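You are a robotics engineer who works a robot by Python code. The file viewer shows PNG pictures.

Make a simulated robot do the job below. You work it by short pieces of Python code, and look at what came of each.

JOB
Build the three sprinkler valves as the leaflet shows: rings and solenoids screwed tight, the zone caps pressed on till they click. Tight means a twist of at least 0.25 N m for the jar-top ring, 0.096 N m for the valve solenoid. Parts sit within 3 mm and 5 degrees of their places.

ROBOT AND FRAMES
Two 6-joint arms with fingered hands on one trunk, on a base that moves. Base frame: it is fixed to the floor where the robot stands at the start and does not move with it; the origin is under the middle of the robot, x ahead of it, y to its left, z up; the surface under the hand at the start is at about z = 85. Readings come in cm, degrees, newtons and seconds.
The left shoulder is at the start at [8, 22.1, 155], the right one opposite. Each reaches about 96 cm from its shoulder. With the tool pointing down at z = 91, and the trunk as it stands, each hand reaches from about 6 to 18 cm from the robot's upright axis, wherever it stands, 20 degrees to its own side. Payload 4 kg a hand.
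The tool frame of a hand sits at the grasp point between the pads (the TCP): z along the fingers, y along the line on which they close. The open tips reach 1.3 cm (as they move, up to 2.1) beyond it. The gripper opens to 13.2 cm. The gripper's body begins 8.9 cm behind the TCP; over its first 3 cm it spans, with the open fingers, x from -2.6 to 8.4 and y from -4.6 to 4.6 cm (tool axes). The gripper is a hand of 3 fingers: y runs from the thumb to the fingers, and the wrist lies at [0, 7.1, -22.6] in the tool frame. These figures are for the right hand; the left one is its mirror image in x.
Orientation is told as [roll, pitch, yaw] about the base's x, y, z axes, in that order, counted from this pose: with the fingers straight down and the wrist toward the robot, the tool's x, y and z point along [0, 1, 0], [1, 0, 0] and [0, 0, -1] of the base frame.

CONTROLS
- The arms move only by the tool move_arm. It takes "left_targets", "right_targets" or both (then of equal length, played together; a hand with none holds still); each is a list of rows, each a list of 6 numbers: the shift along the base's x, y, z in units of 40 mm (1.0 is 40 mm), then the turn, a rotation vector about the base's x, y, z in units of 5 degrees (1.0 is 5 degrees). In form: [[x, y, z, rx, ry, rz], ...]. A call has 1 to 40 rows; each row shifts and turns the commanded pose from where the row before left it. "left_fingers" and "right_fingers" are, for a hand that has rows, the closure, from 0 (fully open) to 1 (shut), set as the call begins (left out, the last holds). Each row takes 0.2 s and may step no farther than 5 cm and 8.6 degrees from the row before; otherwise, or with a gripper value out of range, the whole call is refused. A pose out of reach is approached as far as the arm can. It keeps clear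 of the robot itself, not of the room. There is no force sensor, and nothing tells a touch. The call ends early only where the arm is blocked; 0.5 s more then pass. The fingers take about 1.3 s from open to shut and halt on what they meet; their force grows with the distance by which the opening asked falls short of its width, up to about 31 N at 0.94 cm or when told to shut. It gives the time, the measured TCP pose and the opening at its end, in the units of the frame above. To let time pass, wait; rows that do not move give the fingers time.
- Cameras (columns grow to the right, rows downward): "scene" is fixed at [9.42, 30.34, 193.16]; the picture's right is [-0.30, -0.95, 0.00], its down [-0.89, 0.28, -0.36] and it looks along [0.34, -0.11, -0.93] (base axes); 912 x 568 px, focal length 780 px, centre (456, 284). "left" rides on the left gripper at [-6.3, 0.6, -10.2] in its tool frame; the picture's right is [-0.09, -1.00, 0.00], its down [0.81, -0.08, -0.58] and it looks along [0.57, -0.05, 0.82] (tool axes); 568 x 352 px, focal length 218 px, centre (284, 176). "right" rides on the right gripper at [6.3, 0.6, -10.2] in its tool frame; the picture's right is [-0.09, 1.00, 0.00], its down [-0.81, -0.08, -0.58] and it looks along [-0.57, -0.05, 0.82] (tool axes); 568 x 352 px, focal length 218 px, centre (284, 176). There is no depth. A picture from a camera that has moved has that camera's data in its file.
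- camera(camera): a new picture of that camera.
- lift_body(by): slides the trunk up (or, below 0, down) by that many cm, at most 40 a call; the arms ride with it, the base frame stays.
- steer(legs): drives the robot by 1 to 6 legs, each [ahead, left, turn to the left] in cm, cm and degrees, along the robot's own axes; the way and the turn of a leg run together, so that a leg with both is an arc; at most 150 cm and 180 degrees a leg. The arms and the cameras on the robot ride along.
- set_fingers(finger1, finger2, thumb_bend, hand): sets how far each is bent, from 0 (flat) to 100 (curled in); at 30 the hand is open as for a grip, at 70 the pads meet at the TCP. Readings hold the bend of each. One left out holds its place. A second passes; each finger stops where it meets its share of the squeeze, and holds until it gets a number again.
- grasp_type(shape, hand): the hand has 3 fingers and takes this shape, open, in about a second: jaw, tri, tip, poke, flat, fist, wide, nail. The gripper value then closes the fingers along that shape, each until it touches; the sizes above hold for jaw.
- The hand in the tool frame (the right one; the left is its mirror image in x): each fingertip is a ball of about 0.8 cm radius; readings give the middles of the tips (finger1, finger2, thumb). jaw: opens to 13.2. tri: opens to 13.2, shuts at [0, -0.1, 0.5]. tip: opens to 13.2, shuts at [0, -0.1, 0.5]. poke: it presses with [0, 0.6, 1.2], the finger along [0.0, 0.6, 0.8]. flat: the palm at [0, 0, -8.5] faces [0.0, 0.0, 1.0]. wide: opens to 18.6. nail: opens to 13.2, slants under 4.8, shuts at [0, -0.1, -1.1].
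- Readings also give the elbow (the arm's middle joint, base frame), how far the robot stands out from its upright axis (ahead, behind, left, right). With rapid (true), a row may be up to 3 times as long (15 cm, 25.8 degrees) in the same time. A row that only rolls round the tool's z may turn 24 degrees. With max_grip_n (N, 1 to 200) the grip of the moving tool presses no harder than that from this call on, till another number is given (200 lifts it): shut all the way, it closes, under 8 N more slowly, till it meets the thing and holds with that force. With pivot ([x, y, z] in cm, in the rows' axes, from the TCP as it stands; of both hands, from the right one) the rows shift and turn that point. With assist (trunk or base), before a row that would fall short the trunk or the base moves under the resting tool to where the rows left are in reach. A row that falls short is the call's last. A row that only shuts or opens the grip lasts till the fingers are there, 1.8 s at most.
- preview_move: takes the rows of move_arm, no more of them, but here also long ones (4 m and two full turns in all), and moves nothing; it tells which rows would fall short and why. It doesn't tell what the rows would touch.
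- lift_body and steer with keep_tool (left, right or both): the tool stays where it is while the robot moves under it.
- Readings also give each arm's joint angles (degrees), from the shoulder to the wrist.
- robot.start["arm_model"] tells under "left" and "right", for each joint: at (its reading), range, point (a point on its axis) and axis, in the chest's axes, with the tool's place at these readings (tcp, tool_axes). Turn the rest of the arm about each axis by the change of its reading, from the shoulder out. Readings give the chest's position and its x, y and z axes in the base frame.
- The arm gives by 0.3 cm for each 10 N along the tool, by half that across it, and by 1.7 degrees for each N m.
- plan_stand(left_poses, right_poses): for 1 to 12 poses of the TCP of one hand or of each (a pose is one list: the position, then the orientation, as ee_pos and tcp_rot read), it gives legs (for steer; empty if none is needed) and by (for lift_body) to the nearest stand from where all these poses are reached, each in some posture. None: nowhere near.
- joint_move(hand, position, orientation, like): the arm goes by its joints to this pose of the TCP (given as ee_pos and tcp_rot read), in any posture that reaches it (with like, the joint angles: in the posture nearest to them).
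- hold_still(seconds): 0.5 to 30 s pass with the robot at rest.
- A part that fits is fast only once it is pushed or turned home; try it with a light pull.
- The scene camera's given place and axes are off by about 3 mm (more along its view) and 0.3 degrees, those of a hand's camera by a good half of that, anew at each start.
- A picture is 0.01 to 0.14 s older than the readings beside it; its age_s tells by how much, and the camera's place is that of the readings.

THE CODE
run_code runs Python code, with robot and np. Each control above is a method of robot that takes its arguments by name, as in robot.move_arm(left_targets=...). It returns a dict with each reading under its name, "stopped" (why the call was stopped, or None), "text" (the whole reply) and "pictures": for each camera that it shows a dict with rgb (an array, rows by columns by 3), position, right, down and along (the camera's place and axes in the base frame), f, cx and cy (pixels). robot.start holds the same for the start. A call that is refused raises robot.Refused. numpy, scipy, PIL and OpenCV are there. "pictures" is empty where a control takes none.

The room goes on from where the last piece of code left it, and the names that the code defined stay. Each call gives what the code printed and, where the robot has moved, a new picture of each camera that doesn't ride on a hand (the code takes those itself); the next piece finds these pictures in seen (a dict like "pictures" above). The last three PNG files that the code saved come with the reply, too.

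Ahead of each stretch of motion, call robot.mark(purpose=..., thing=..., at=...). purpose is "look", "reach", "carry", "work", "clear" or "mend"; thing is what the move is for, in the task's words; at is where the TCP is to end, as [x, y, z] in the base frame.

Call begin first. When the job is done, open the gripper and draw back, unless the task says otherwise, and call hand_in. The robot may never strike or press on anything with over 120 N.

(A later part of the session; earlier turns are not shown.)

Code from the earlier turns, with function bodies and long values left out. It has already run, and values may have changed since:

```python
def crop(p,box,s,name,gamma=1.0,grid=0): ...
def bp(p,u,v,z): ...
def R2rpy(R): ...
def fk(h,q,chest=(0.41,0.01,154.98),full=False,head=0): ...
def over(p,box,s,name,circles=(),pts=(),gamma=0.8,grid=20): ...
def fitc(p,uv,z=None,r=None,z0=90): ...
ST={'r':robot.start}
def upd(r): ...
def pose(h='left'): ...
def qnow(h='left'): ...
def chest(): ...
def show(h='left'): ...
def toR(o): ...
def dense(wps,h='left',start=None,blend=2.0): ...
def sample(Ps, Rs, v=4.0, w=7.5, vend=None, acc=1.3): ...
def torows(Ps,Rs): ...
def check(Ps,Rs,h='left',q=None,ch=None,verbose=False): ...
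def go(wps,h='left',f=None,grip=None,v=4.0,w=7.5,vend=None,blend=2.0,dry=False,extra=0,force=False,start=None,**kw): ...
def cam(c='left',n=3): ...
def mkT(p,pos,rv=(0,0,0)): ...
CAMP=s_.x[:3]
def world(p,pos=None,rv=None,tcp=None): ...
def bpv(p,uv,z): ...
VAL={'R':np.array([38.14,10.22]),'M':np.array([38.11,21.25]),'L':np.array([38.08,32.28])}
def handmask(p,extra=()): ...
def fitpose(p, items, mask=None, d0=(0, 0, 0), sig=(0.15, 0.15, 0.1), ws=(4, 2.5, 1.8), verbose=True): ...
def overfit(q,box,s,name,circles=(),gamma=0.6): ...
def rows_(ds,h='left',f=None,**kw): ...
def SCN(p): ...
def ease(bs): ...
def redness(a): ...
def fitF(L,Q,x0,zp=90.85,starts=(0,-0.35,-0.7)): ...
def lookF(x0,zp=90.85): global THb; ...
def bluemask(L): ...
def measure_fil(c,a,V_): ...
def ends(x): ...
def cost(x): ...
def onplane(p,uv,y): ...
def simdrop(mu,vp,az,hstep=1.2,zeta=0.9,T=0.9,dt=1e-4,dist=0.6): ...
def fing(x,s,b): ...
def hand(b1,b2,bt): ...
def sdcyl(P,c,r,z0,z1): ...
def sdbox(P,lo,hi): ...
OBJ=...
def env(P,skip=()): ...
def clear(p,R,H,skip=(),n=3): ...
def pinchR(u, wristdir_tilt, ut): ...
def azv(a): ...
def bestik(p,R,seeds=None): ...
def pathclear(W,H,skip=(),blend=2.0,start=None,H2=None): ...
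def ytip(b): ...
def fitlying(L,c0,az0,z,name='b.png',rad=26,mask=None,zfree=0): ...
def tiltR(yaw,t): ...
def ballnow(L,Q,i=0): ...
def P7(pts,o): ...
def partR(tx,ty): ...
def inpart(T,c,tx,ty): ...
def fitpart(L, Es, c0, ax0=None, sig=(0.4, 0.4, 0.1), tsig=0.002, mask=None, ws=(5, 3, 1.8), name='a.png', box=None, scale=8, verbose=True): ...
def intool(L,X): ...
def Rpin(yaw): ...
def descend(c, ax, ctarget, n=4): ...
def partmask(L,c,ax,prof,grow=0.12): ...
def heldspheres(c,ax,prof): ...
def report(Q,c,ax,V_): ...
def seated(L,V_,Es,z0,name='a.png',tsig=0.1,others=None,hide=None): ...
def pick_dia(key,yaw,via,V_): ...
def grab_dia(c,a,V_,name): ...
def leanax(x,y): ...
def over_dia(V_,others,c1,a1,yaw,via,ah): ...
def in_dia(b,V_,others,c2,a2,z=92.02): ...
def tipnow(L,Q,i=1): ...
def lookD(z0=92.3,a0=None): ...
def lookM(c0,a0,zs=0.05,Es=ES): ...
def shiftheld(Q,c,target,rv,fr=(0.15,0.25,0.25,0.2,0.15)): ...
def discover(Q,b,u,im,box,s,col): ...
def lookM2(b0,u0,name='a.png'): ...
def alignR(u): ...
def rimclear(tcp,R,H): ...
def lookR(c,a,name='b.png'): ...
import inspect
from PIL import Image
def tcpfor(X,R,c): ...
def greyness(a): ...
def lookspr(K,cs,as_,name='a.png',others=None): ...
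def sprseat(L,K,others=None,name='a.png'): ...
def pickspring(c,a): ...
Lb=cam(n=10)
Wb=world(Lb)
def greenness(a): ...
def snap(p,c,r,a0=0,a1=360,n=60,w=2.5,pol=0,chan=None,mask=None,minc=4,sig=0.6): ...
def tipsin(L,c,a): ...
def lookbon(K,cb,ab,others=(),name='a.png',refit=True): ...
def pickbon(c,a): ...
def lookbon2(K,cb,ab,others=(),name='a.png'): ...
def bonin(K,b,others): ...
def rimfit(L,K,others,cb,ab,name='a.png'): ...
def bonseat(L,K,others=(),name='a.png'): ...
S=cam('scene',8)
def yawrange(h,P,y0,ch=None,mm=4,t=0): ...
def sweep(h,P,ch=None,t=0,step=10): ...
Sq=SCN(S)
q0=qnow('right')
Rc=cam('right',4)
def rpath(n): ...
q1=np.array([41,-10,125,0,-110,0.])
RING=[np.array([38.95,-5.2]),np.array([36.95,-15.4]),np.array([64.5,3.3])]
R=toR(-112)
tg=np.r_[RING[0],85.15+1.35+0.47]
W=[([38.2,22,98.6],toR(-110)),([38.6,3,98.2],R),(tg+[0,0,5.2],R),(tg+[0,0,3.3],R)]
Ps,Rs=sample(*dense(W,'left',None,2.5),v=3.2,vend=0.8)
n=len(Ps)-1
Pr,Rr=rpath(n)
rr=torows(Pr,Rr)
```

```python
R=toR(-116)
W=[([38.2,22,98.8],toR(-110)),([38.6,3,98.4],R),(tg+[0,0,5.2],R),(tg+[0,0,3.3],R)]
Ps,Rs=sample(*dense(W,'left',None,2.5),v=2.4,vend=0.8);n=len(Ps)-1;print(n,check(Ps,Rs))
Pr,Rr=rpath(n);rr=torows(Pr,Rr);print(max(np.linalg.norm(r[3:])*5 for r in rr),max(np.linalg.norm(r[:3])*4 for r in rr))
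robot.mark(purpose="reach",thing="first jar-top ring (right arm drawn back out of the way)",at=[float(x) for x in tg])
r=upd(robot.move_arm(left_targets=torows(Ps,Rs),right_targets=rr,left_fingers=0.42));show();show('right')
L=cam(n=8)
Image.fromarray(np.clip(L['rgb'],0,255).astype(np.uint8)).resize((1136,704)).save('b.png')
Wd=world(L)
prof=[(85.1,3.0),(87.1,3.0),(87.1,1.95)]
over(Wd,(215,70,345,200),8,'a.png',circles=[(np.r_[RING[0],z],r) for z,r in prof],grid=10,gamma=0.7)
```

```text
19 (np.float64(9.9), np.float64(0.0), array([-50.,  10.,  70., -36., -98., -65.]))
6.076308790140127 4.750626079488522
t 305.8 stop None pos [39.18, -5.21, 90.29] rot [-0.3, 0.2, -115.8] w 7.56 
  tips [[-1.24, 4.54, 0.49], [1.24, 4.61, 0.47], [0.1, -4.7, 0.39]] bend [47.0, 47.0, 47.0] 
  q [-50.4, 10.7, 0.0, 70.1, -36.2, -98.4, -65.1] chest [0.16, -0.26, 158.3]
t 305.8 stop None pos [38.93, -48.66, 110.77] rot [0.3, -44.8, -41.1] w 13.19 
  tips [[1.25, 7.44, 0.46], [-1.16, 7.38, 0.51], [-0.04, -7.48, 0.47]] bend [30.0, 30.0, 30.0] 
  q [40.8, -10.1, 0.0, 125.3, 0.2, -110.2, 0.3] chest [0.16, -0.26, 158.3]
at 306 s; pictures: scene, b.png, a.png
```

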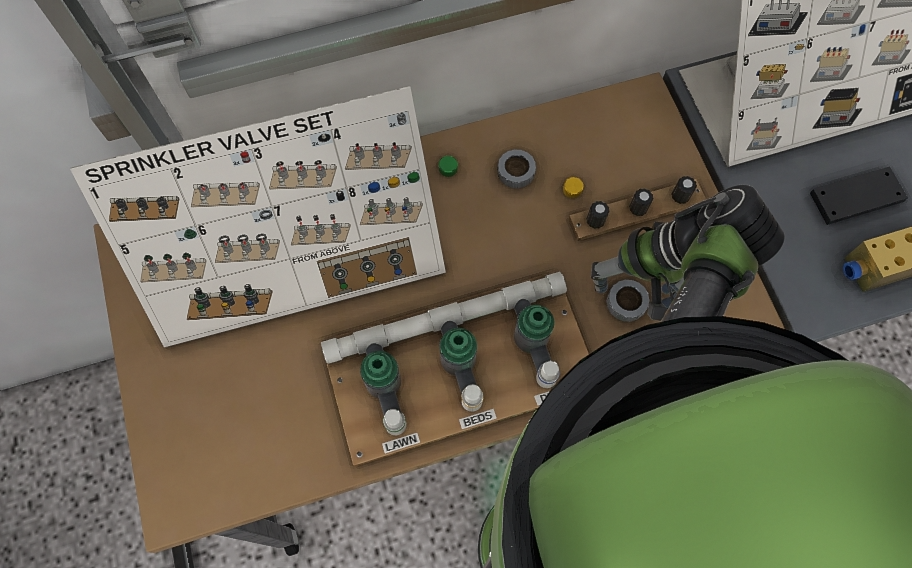

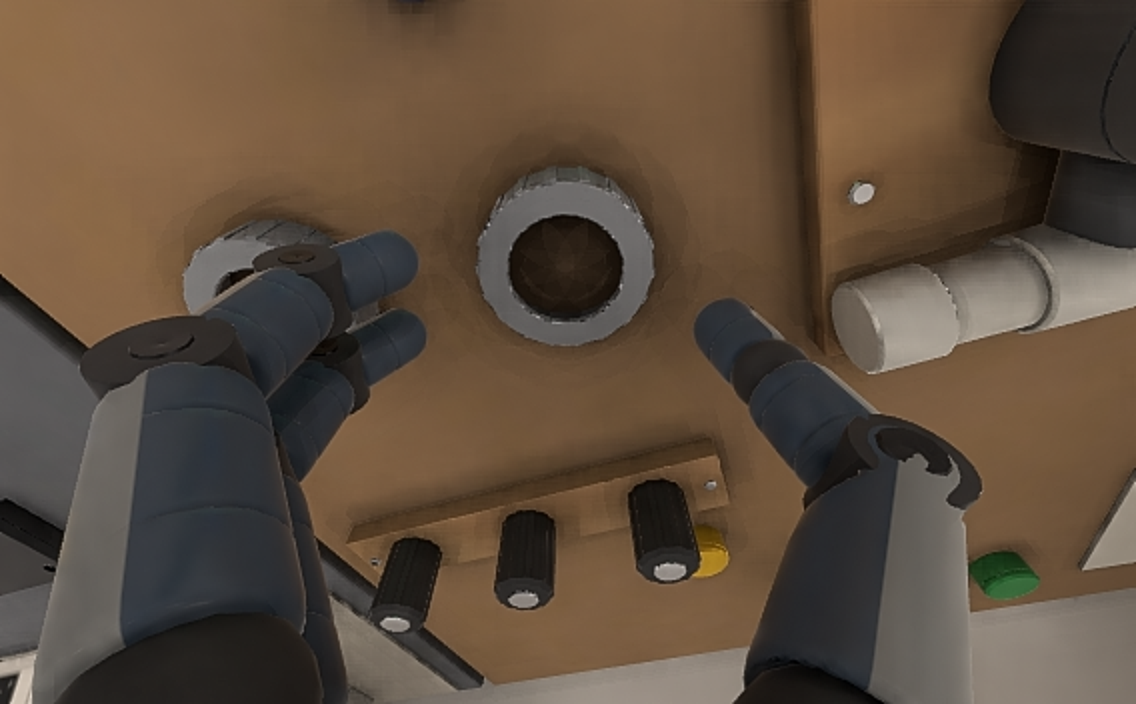

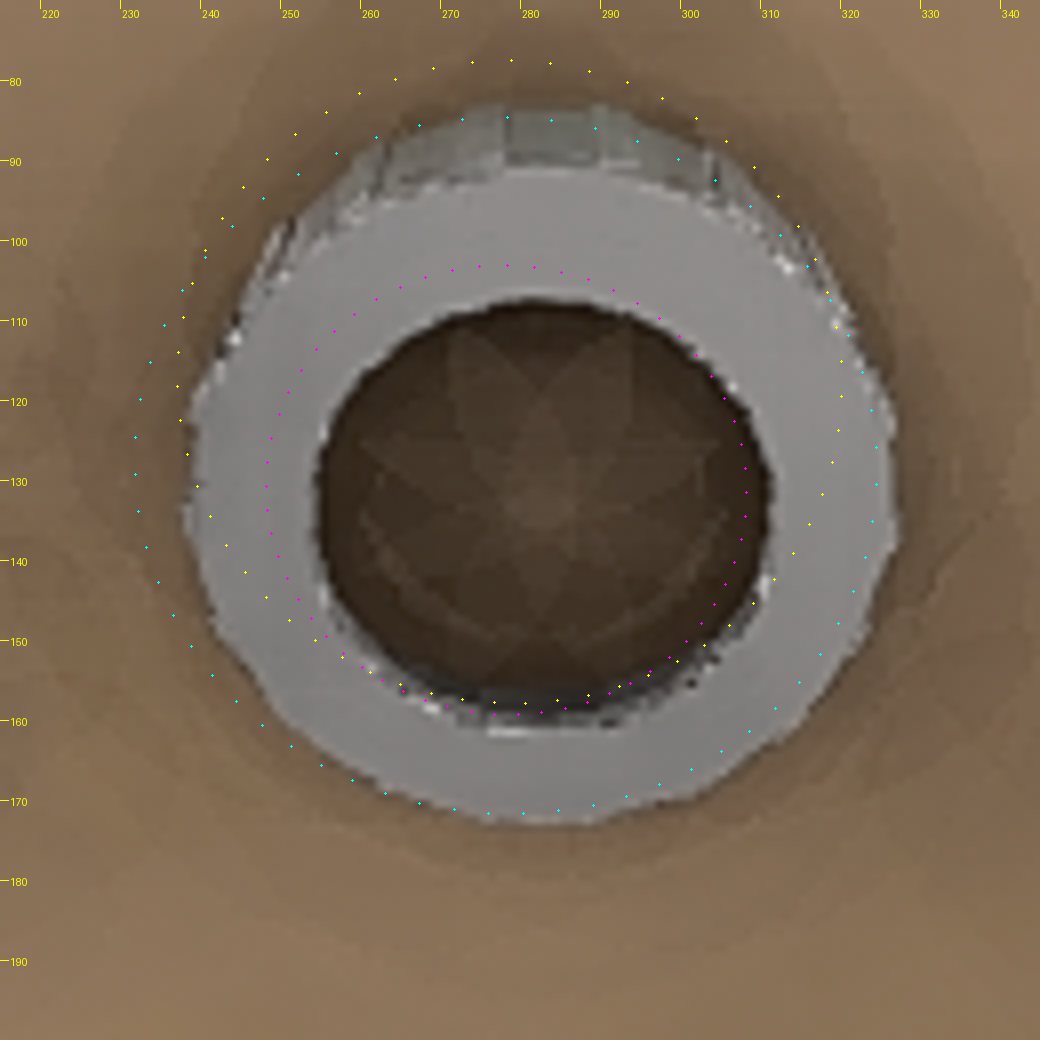

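```python
S=cam('scene',8);Sq=SCN(S);Lr0=L
X0=np.array([39.25,-5.1])
uvh=snap(Wd,np.r_[X0,87.1],1.87,0,360,n=60,w=4,pol=1)
az=np.degrees(np.arctan2(X0[1]-Wd['position'][1],X0[0]-Wd['position'][0]))
uvh=snap(Wd,np.r_[X0,87.1],1.87,az+70,az+290,n=60,w=4,pol=1)
uvo=snap(Wd,np.r_[X0,87.1],2.85,az-100,az+100,n=80,w=4,pol=-1)
uvb=snap(Wd,np.r_[X0,85.1],2.85,az+140,az+220,n=40,w=4,pol=-1,chan=lambda a:100*greyness(a),minc=2)
for z in (86.8,87.0,87.2,87.4):print(z,fitc(Wd,uvh,z=z),fitc(Wd,uvo,z=z))
for P,nm in ((Wb,'Lb'),(Sq,'scene')):
    uv=snap(P,np.r_[X0,87.1],1.87,0,360,n=60,w=3,pol=1,mask=handmask(Lb) if nm=='Lb' else None)
    for z in (86.8,87.2):print(nm,z,len(uv),fitc(P,uv,z=z))
X=bpv(Wd,uvb,85.1);print(np.hypot(*(X[:,:2]-X0).T).round(2))
crop(Lb,(0,85,190,165),6,'a.png',0.7,10)
crop(L,(170,225,380,330),5,'b.png',0.5,10)
```

```text
86.8 (array([39.35, -5.04,  1.93]), np.float64(0.083)) (array([39.39, -5.05,  2.93]), np.float64(0.069))
87.0 (array([39.27, -5.01,  1.9 ]), np.float64(0.082)) (array([39.3 , -5.02,  2.89]), np.float64(0.068))
87.2 (array([39.18, -4.97,  1.87]), np.float64(0.081)) (array([39.22, -4.99,  2.85]), np.float64(0.067))
87.4 (array([39.09, -4.94,  1.84]), np.float64(0.08)) (array([39.13, -4.96,  2.8 ]), np.float64(0.066))
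Lb 86.8 36 (array([39.31, -5.16,  1.93]), np.float64(0.048))
Lb 87.2 36 (array([39.18, -4.81,  1.9 ]), np.float64(0.047))
scene 86.8 60 (array([39.14, -5.12,  1.87]), np.float64(0.088))
scene 87.2 60 (array([39.03, -4.99,  1.87]), np.float64(0.088))
[2.94 2.95 2.98 2.98 3.   2.98 2.94 2.93 2.93 2.92 2.91 2.91 2.94 2.95 2.96 2.96 2.89 2.88 2.87 2.87 2.86 2.88 2.93 2.93 2.93 2.89 2.86 2.85 2.85 2.86 2.85
 2.85 2.84 2.9  2.9  2.88 2.84 2.83 2.82 2.81]
at 306 s; pictures: a.png, b.png
```

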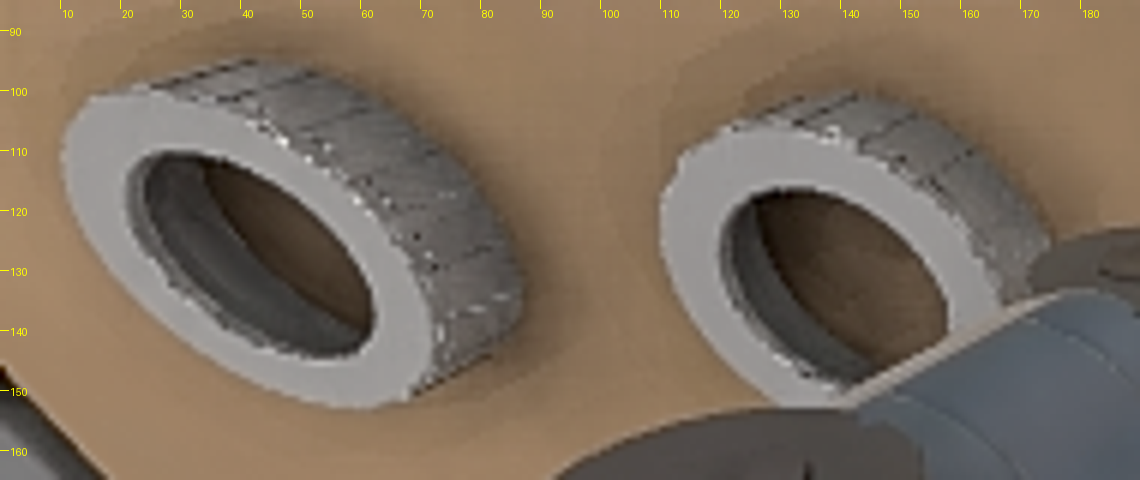

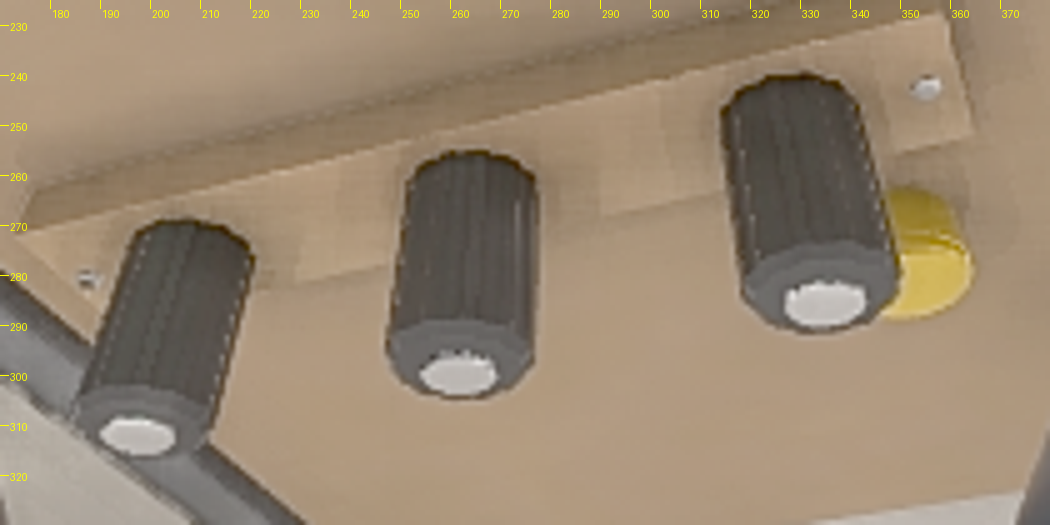

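```python
PR=[(0,1.87,2.95)]
ER=[(1.87,1.9,70,290,1),(1.87,2.89,-100,100,0),(0.0,2.89,140,220,0)]
c0=L['R'].T@(np.r_[39.28,-5.02,85.1]-L['tcp'])
c,a=fitpart(L,ER,c0,sig=(0.2,0.2,0.05),ws=(3,2,1.5),name=None)
TR=[0,0.03,1.78]
rows_(descend(c,a,TR));show()
L=cam(n=6)
c,a=fitpart(L,ER,TR,sig=(0.2,0.2,0.1),ws=(3,2,1.5),name='a.png')
```

```text
base [ 0.03 -0.2   5.15] lean [0.32 0.19] n [36, 33, 12] rms 0.37 | world [39.27 -5.01 85.15]
t 307.0 stop None pos [39.34, -5.08, 87.04] rot [-0.3, 0.2, -115.6] w 7.56 
  tips [[-1.24, 4.54, 0.49], [1.24, 4.61, 0.47], [0.1, -4.7, 0.39]] bend [47.0, 47.0, 47.0] 
  q [-49.9, 12.7, 0.0, 61.5, -36.0, -92.9, -61.6] chest [0.18, -0.28, 158.3]
base [-0.16  0.09  1.82] lean [0.34 0.2 ] n [36, 32, 13] rms 0.44 | world [39.15 -5.08 85.22]
at 307 s; pictures: scene, a.png
```

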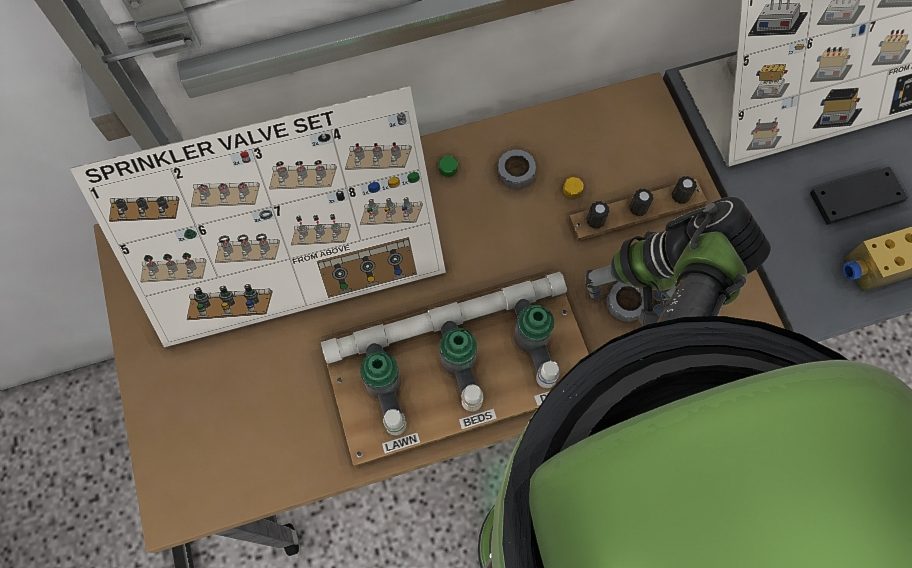

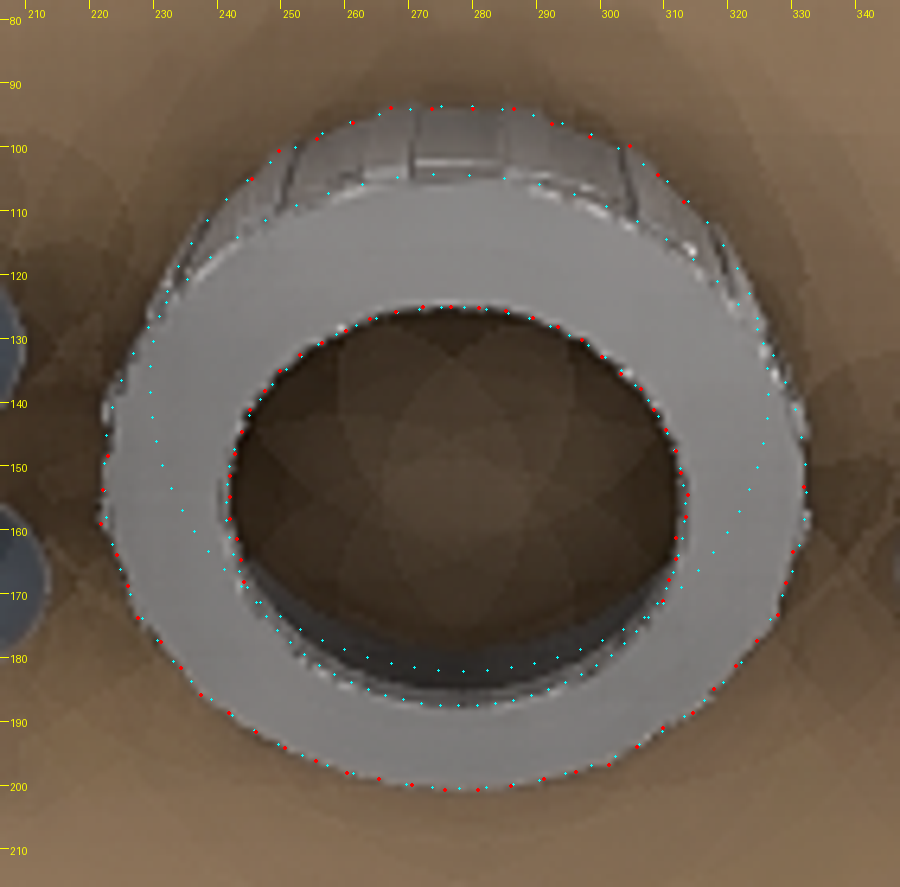

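```python
p,R=pose();d=R@np.array([-0.13,0.04,0]);d[2]=0
rows_([d,(0,0,0),(0,0,0),(0,0,0)],f=0.8,max_grip_n=12);show()
L=cam(n=6)
c,a=fitpart(L,ER,[0,0.03,1.82],sig=(0.2,0.2,0.05),tsig=0.02,ws=(3,2,1.5),name='a.png');tipsin(L,c,a)
q=inpart(mkT(L,CAMP),c,a[0]/a[2],a[1]/a[2]);azq=np.degrees(np.arctan2(-q['position'][1],-q['position'][0]))
uv=snap(q,np.r_[0,0,0.],2.55,azq-30,azq+30,n=20,w=3,pol=1,chan=lambda a:100*greyness(a),minc=1);X=bpv(q,uv,0);print(np.hypot(X[:,0],X[:,1]).round(2))
```

```text
t 308.2 stop None pos [39.14, -4.99, 86.95] rot [-0.3, 0.2, -115.7] w 4.93 
  tips [[-1.27, 3.44, 0.53], [1.2, 3.29, 0.65], [-0.01, -3.29, 0.39]] bend [55.0, 55.0, 55.0] 
  q [-50.1, 12.5, 0.0, 61.9, -35.9, -93.1, -61.5] chest [0.18, -0.27, 158.3]
base [0.   0.04 1.83] lean [ 0.71 -0.22] n [33, 22, 12] rms 0.35 | world [39.12 -5.01 85.12]
tips r,h [(3.62, 1.33), (3.47, 1.18), (3.33, 1.43)]
[2.56 2.56 2.57 2.59 2.57 2.57 2.59 2.59 2.57 2.61 2.61 2.57 2.56 2.58 2.59 2.6  2.6  2.6  2.59 2.58]
at 308 s; pictures: scene, a.png
```

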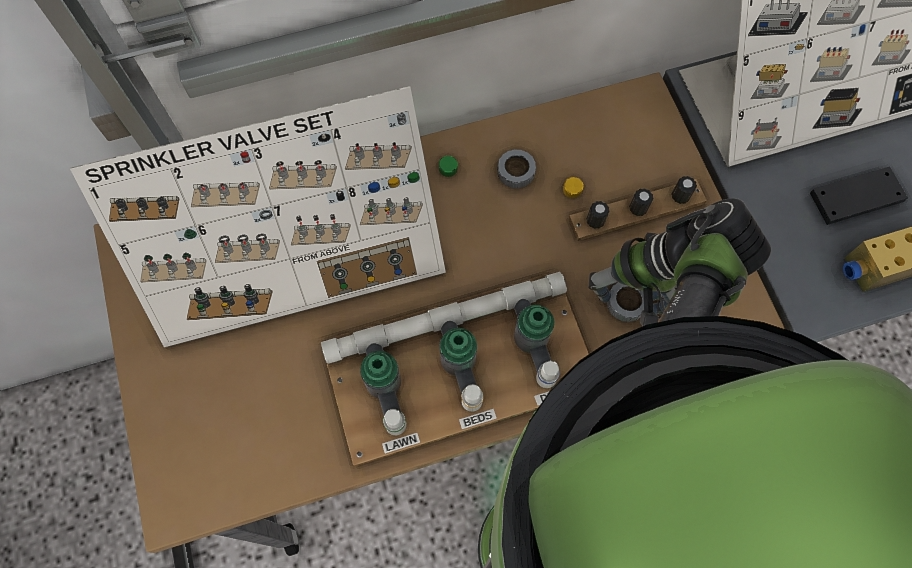

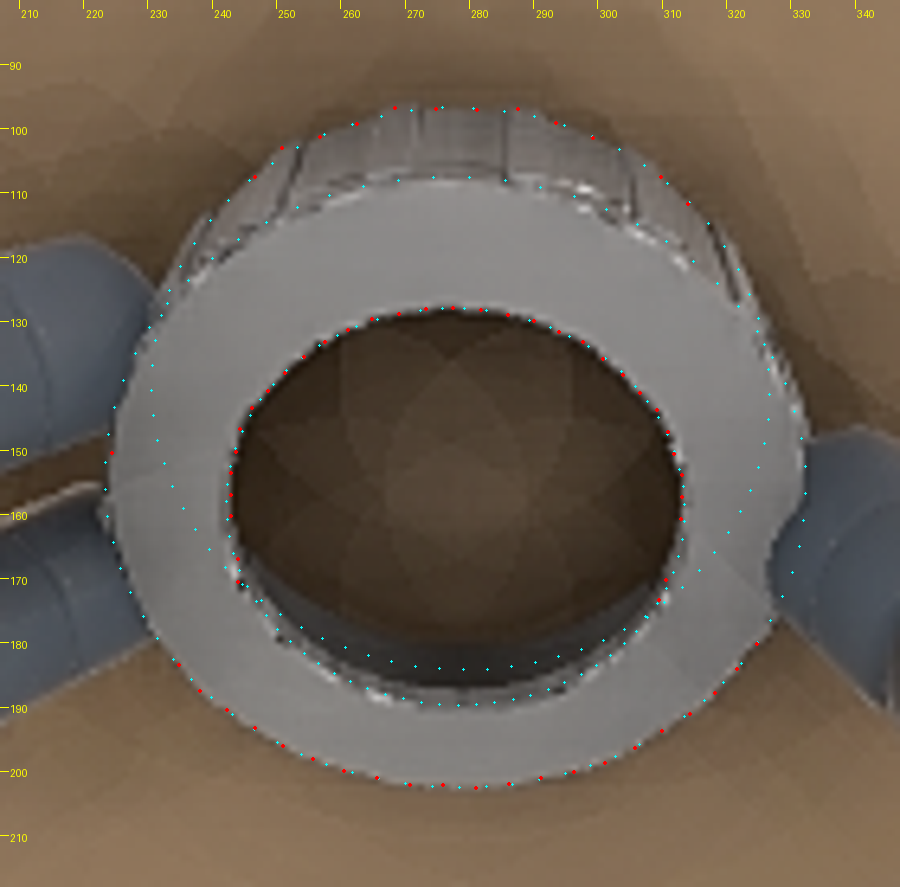

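```python
cr,ar=c,a
OBJ.pop('ring2')
p,R=pose();Rn=toR(-100)
tg=tcpfor([*VAL['R'],94.6+0.1],Rn,cr);print(tg)
robot.mark(purpose="carry",thing="first jar-top ring onto the right valve",at=[float(x) for x in tg-[0,0,2.7]])
W=[(p+[0,0,3.5],R),([38.7,0.5,97.6],toR(-116)),(tg+[0,-4,2.0],toR(-108)),(tg+[0,0,1.8],toR(-103)),(tg,Rn)]
H=np.vstack([hand(55,55,55),heldspheres(cr,ar,PR)])
pathclear(W,H,skip=('table',),blend=1.0)
Ps,Rs=sample(*dense(W,'left',None,1.0),v=3,vend=0.5);print(check(Ps,Rs))
go(W,v=3.0,vend=0.5,blend=1.0);show()
L=cam(n=8)
Image.fromarray(np.clip(L['rgb'],0,255).astype(np.uint8)).resize((1136,704)).save('b.png')
c,a=fitpart(L,ER,cr,ax0=ar,sig=(0.2,0.2,0.05),tsig=0.02,ws=(3,2,1.5),name='a.png',box=(210,70,345,210),scale=7.5);tipsin(L,c,a)
```

```text
[38.14 10.26 96.53]
closest ((0.95, 'vR', 72), array([38.1,  8.5, 98.4]))
(np.float64(6.7), np.float64(0.0), array([ -32.,   -6.,   99.,  -38., -107.,  -75.]))
t 310.7 stop None pos [38.09, 10.37, 96.46] rot [-0.2, 0.0, -100.3] w 4.9 
  tips [[-1.22, 3.25, 0.43], [1.2, 3.29, 0.65], [-0.01, -3.29, 0.39]] bend [55.0, 55.0, 55.0] 
  q [-32.9, -5.9, 0.0, 99.8, -38.4, -107.5, -74.8] chest [0.23, -0.02, 158.24]
base [-0.02  0.02  1.8 ] lean [ 0.43 -0.69] n [34, 21, 12] rms 0.41 | world [38.06 10.35 94.66]
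tips r,h [(3.42, 1.42), (3.48, 1.18), (3.33, 1.37)]
at 311 s; pictures: scene, b.png, a.png
```

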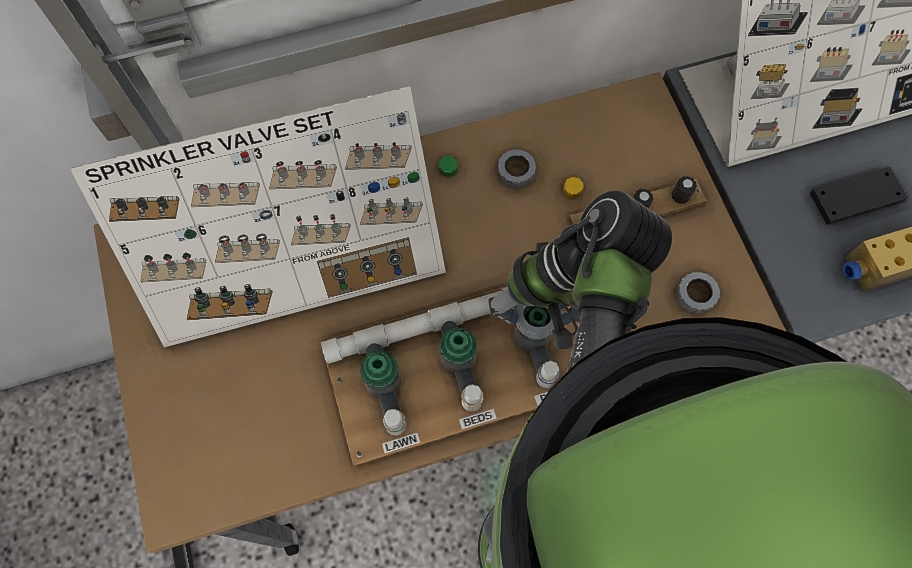

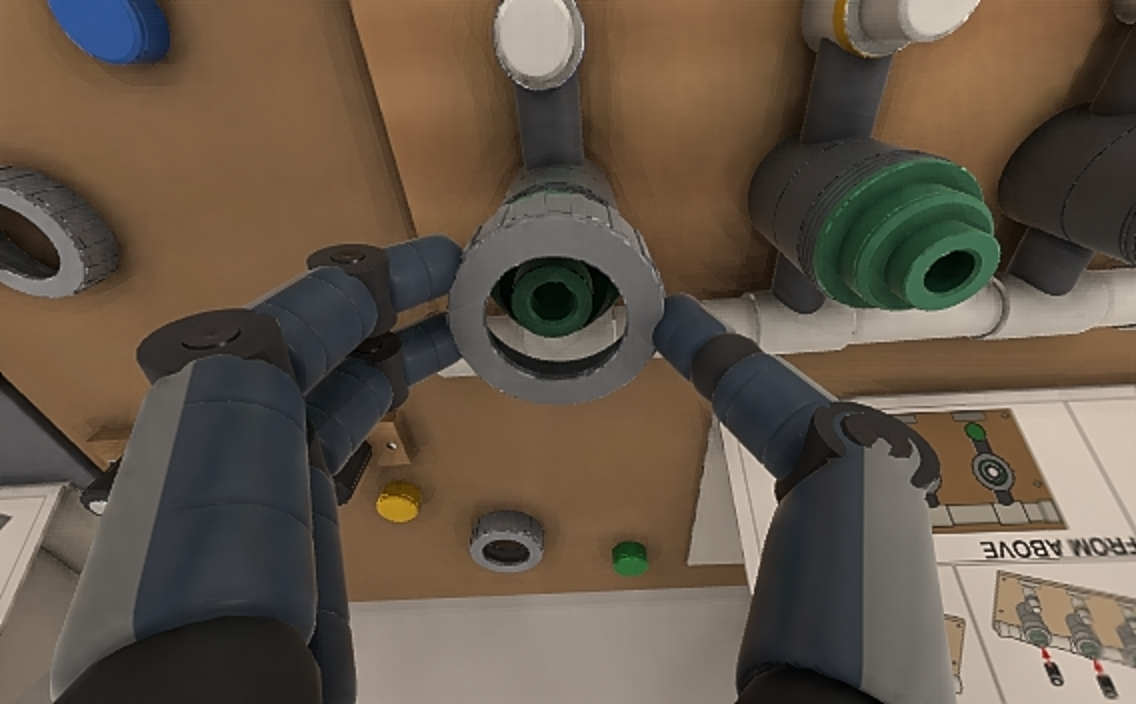

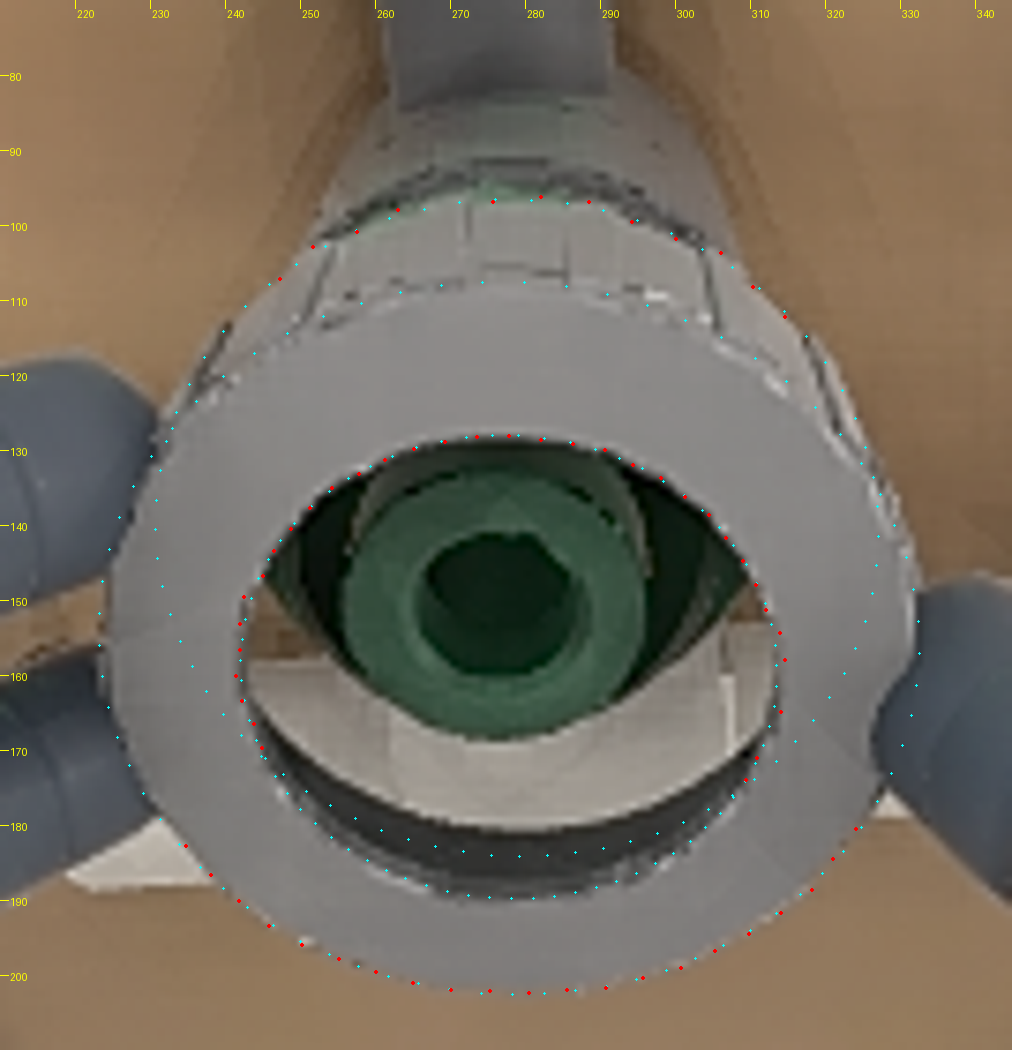

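```python
cr,ar=c,a
EVB=[(95.45,0.635,0,360,1),(95.45,1.18,-45,45,0)]
def lookring(K,others,cr,ar,name='a.png',refit=True):
    L=cam(n=8);m=handmask(L)
    Q=fitpose(L,[(VAL[K],EVB)]+[(VAL[k],[(95.45,0.66,100,260,1),(95.45,1.18,-60,60,0)]) for k in others],m,sig=(0.15,0.15,0.1),ws=(4,2.5,1.5))
    c,a=fitpart(L,ER,cr,ax0=ar,sig=(0.2,0.2,0.05),tsig=0.02,ws=(3,2,1.5),name=None) if refit else (cr,ar)
    b=report(Q,c,a,K)
    cs_=[(np.r_[VAL[k],z],r) for k in [K]+list(others) for z,r in [(95.45,0.635),(95.45,1.18),(94.25,1.8)]]
    overfit(Q,(215,65,510,210) if (others and VAL[others[0]][1]>VAL[K][1]) else (50,65,345,210),4,name,circles=cs_,gamma=0.55)
    return L,Q,c,a,b
L,Q,c,a,b=lookring('R',['M'],cr,ar)
```

```text
offset [ 0.13 -0.03  0.05] rot [-0.04  0.02  0.32] n [54, 15, 26, 20] rms px 0.39
base [-0.03  0.02  1.79] lean [ 0.32 -0.81] n [34, 21, 12] rms 0.39 | world [38.05 10.35 94.67]
base rel. axis [ 0.04  0.13 94.72] tilt x,y deg [-0.2 -0.7]
at 311 s; pictures: a.png
```

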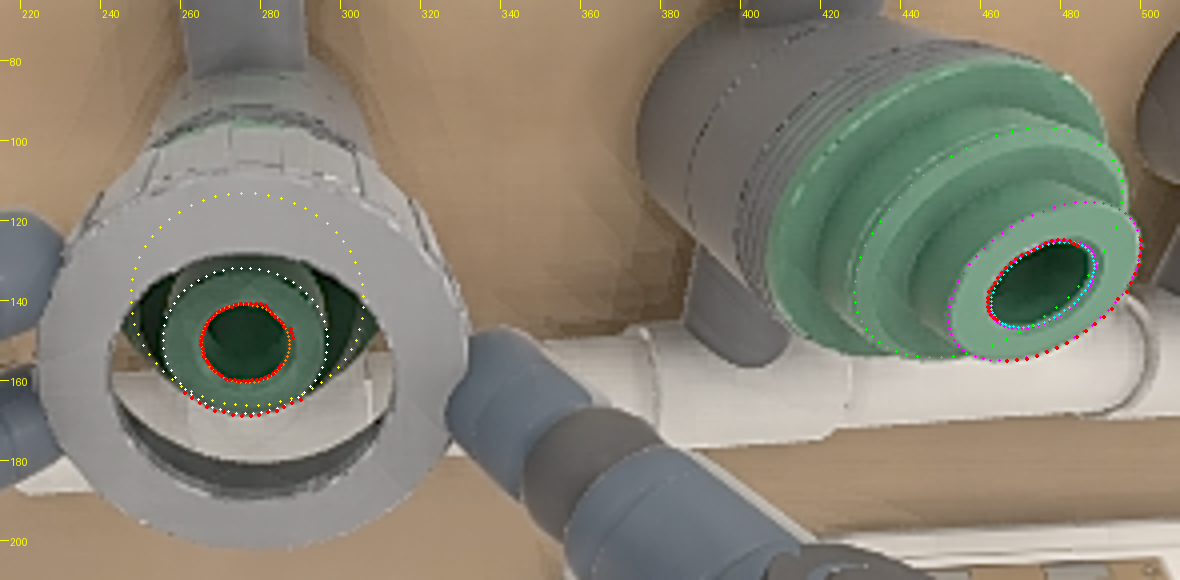

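```python
d=np.array([0,0,93.15])-b
rows_([np.r_[d*f,0,0,9*g] for f,g in [([0.5,0.5,0.3],0.25),([0.5,0.5,0.35],0.35),([0,0,0.25],0.28),([0,0,0.1],0.12)]]);show()
L,Q,c,a,b=lookring('R',['M'],cr,ar)
```

```text
t 311.9 stop None pos [37.98, 10.12, 95.02] rot [-0.1, -0.3, -91.5] w 4.9 
  tips [[-1.22, 3.25, 0.43], [1.2, 3.29, 0.65], [-0.01, -3.29, 0.39]] bend [55.0, 55.0, 55.0] 
  q [-32.3, -4.5, 0.0, 96.0, -35.8, -110.4, -66.2] chest [0.22, -0.01, 158.24]
offset [0.17 0.07 0.05] rot [-0.03  0.05  0.55] n [60, 13, 26, 18] rms px 0.43
base [-0.01  0.02  1.8 ] lean [ 0.57 -0.36] n [36, 21, 13] rms 0.39 | world [37.96 10.09 93.22]
base rel. axis [-0.02 -0.01 93.26] tilt x,y deg [-0.4 -0. ]
at 312 s; pictures: scene, a.png
```

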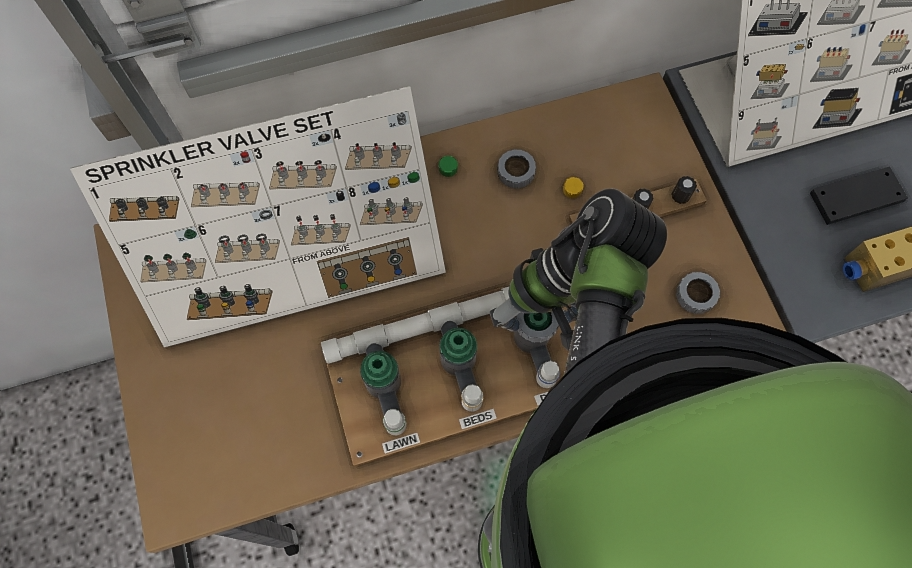

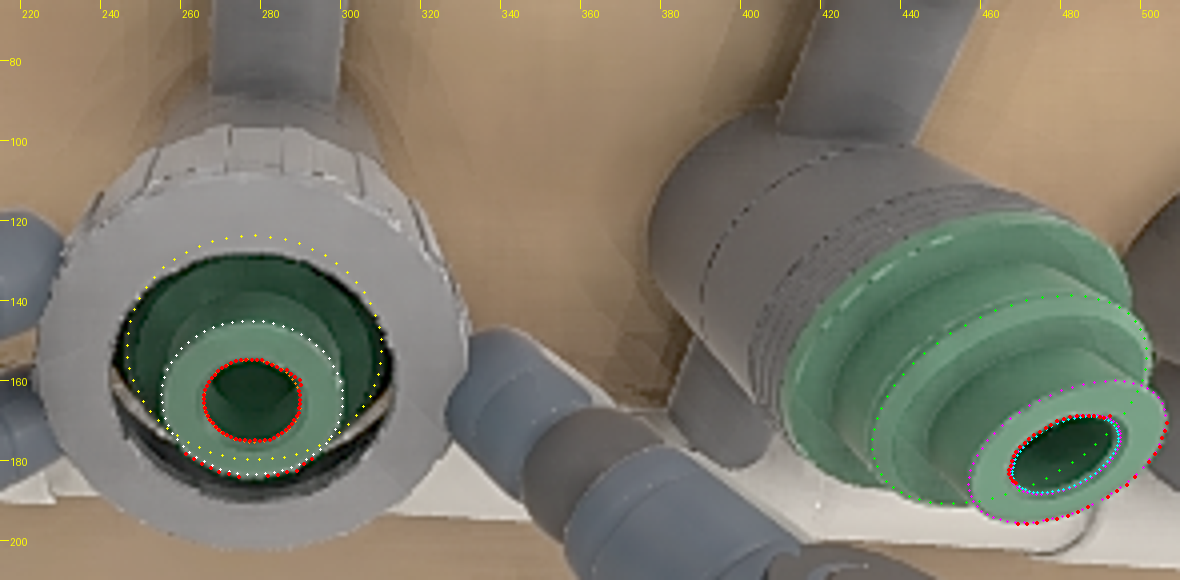

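```python
rows_([(0.01,0.01,-0.25),(0,0,-0.25),(0,0,-0.22),(0,0,-0.18),(0,0,-0.12)]);show()
L,Q,c,a,b=lookring('R',['M'],cr,ar)
```

```text
t 313.1 stop None pos [38.09, 10.23, 94.25] rot [-0.1, -0.4, -91.3] w 4.9 
  tips [[-1.2, 3.25, 0.55], [1.2, 3.29, 0.65], [0.01, -3.37, 0.46]] bend [55.0, 55.0, 55.0] 
  q [-32.1, -4.1, 0.0, 94.2, -35.4, -109.2, -65.5] chest [0.03, -0.04, 158.25]
offset [ 0.13 -0.01  0.05] rot [-0.05  0.05  0.35] n [55, 11, 25, 19] rms px 0.33
base [-0.   -0.04  1.76] lean [ 0.76 -0.78] n [31, 21, 13] rms 0.49 | world [38.09 10.26 92.49]
base rel. axis [ 0.06  0.06 92.53] tilt x,y deg [-0.6 -0.3]
at 313 s; pictures: scene, a.png
```

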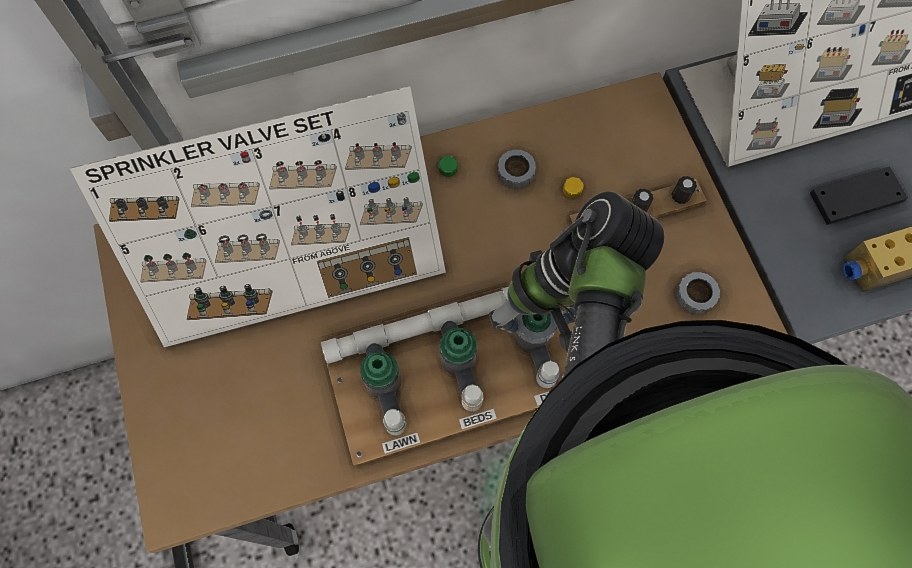

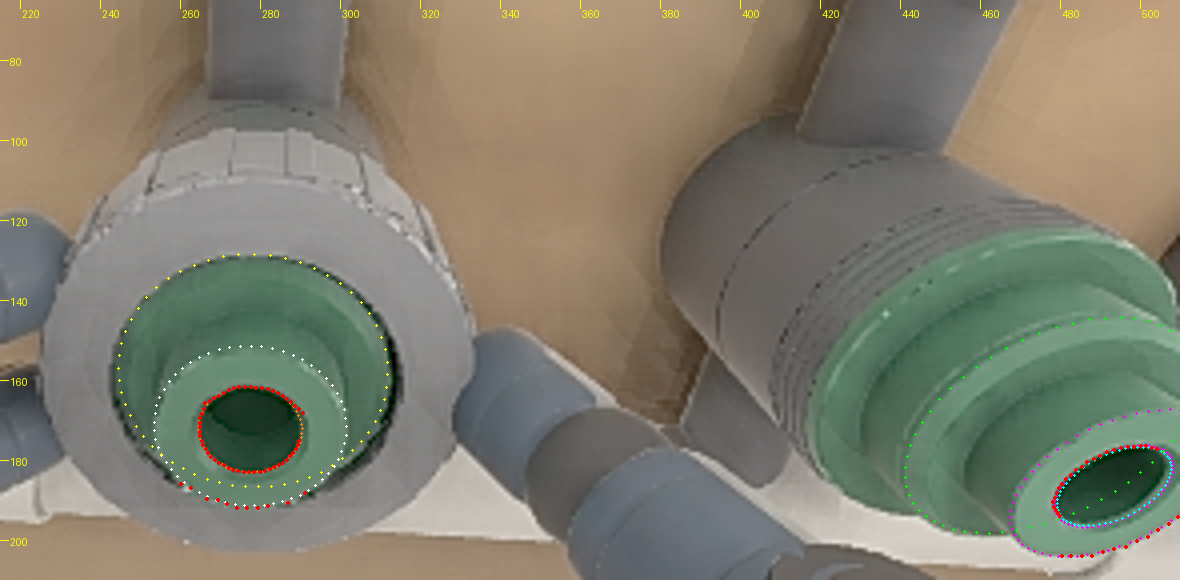

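```python
def twist(ang,dz=0,dxy=(0,0),step=8.4,**kw):
    n=int(np.ceil(abs(ang)/step))+1
    w=np.ones(n);w[0]=w[-1]=0.5;w/=w.sum()
    return rows_([np.r_[np.array(dxy)*(0.5 if i<2 else 0),dz*w[i],0,0,ang*w[i]] for i in range(n)],**kw)
robot.mark(purpose="work",thing="screw the first jar-top ring tight",at=[38.1,10.2,93.2])
twist(-42,dz=0,dxy=(-0.04,-0.05));show()
def lookring(K,others,cr,ar,name='a.png',refit=True):
    L=cam(n=8);m=handmask(L)
    Q=fitpose(L,[(VAL[K],EVB)]+[(VAL[k],[(95.45,0.66,100,260,1),(95.45,1.18,-60,60,0)]) for k in others],m,sig=(0.15,0.15,0.1),ws=(4,2.5,1.5))
    c,a=fitpart(L,ER,cr,ax0=ar,sig=(0.2,0.2,0.1),tsig=0.02,ws=(3,2,1.5),name=None) if refit else (cr,ar)
    b=report(Q,c,a,K)
    cs_=[(np.r_[VAL[k],z],r) for k in [K] for z,r in [(95.45,0.635),(95.45,1.18),(94.25,1.8)]]
    overfit(Q,(205,65,350,215),7,name,circles=cs_,gamma=0.55)
    return L,Q,c,a,b
L,Q,c,a,b=lookring('R',[],c,a)
```

```text
t 314.9 stop None pos [38.09, 10.21, 94.2] rot [0.0, -0.1, -133.1] w 4.94 
  tips [[-1.2, 3.25, 0.55], [1.17, 3.21, 0.45], [0.01, -3.37, 0.46]] bend [56.0, 55.0, 55.0] 
  q [-34.1, -11.6, 0.0, 101.3, -39.6, -84.0, -96.7] chest [0.13, -0.01, 158.27]
offset [ 0.08 -0.04 -0.01] rot [ 0.02 -0.    0.  ] n [54, 13] rms px 0.51
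base [-0.01 -0.1   1.74] lean [ 0.54 -0.82] n [32, 22, 13] rms 0.46 | world [38.15 10.28 92.46]
base rel. axis [ 0.09  0.03 92.45] tilt x,y deg [-0.9 -0.2]
at 315 s; pictures: scene, a.png
```

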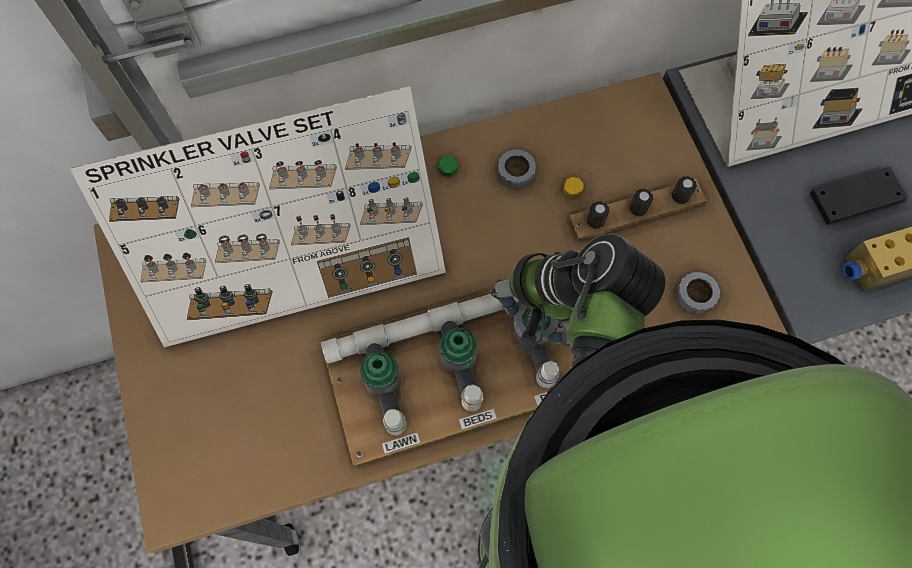

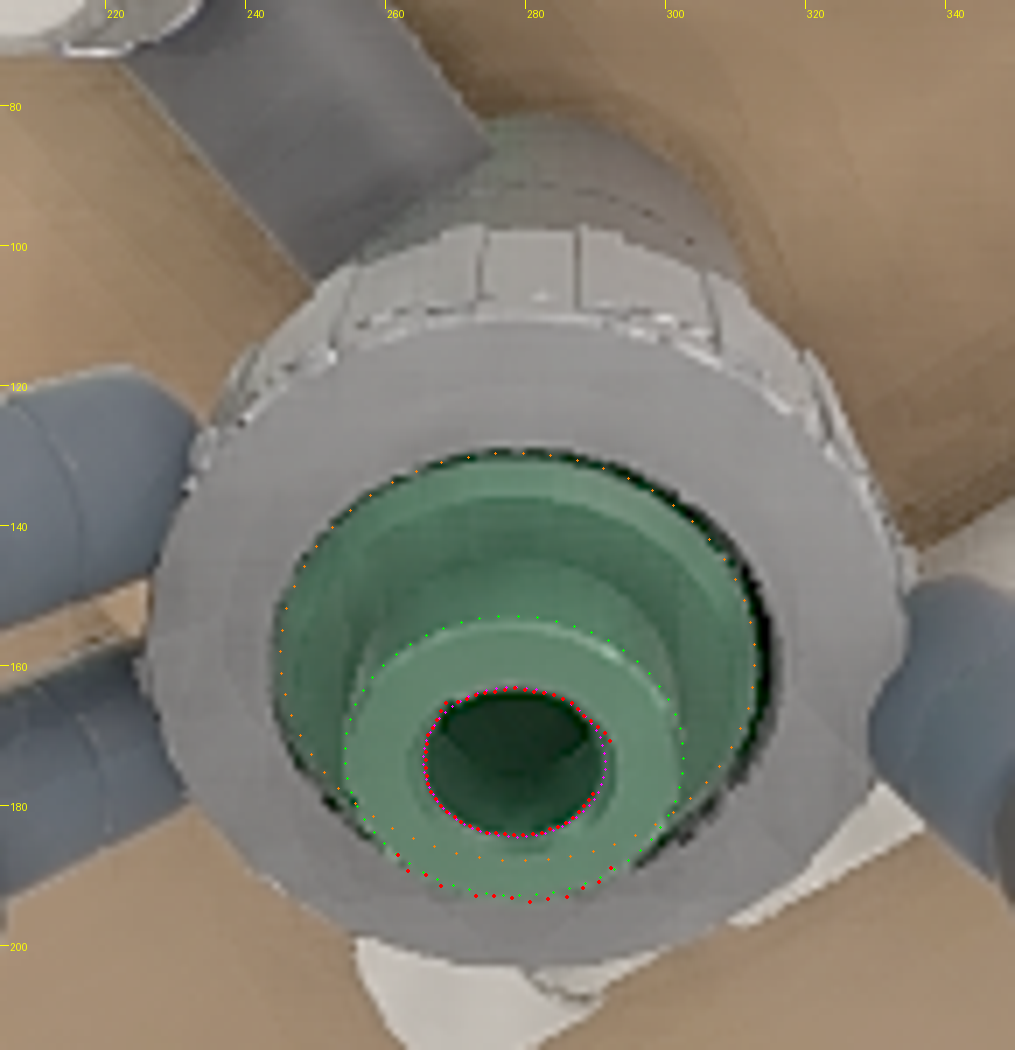

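```python
twist(-57,dz=-0.08,dxy=(0.05,0.03));show()
L,Q,c,a,b=lookring('R',[],c,a)
def ringz(L,K,c,a):
    # height from the sizes of the boss and ring in the picture
    cb_,ab_=fitpart(L,[(3.45,0.635,0,360,1),(3.45,1.18,-45,45,0),(2.2,1.8,120,240,-1)],L['R'].T@(np.r_[VAL[K],92.0]-L['tcp']),sig=(0.2,0.2,0.3),ws=(3,2,1.5),name=None,verbose=False)
    return cb_
print(ringz(L,'R',c,a),c)
```

```text
t 317.0 stop None pos [38.07, 10.16, 94.12] rot [0.1, 0.0, 169.8] w 4.92 
  tips [[-1.2, 3.25, 0.55], [1.17, 3.21, 0.45], [0.01, -3.37, 0.46]] bend [55.0, 55.0, 55.0] 
  q [-24.6, -19.1, 0.0, 107.3, -12.1, -49.5, -160.9] chest [0.11, 0.05, 158.26]
offset [0.05 0.05 0.  ] rot [ 0.05 -0.01  0.01] n [60, 15] rms px 0.41
base [-0.03 -0.04  1.72] lean [ 0.09 -0.11] n [36, 21, 13] rms 0.49 | world [38.11 10.18 92.4 ]
base rel. axis [ 0.03  0.02 92.39] tilt x,y deg [-0.1  0.2]
[ 0.06 -0.01  2.2 ] [-0.03 -0.04  1.72]
at 317 s; pictures: scene, a.png
```

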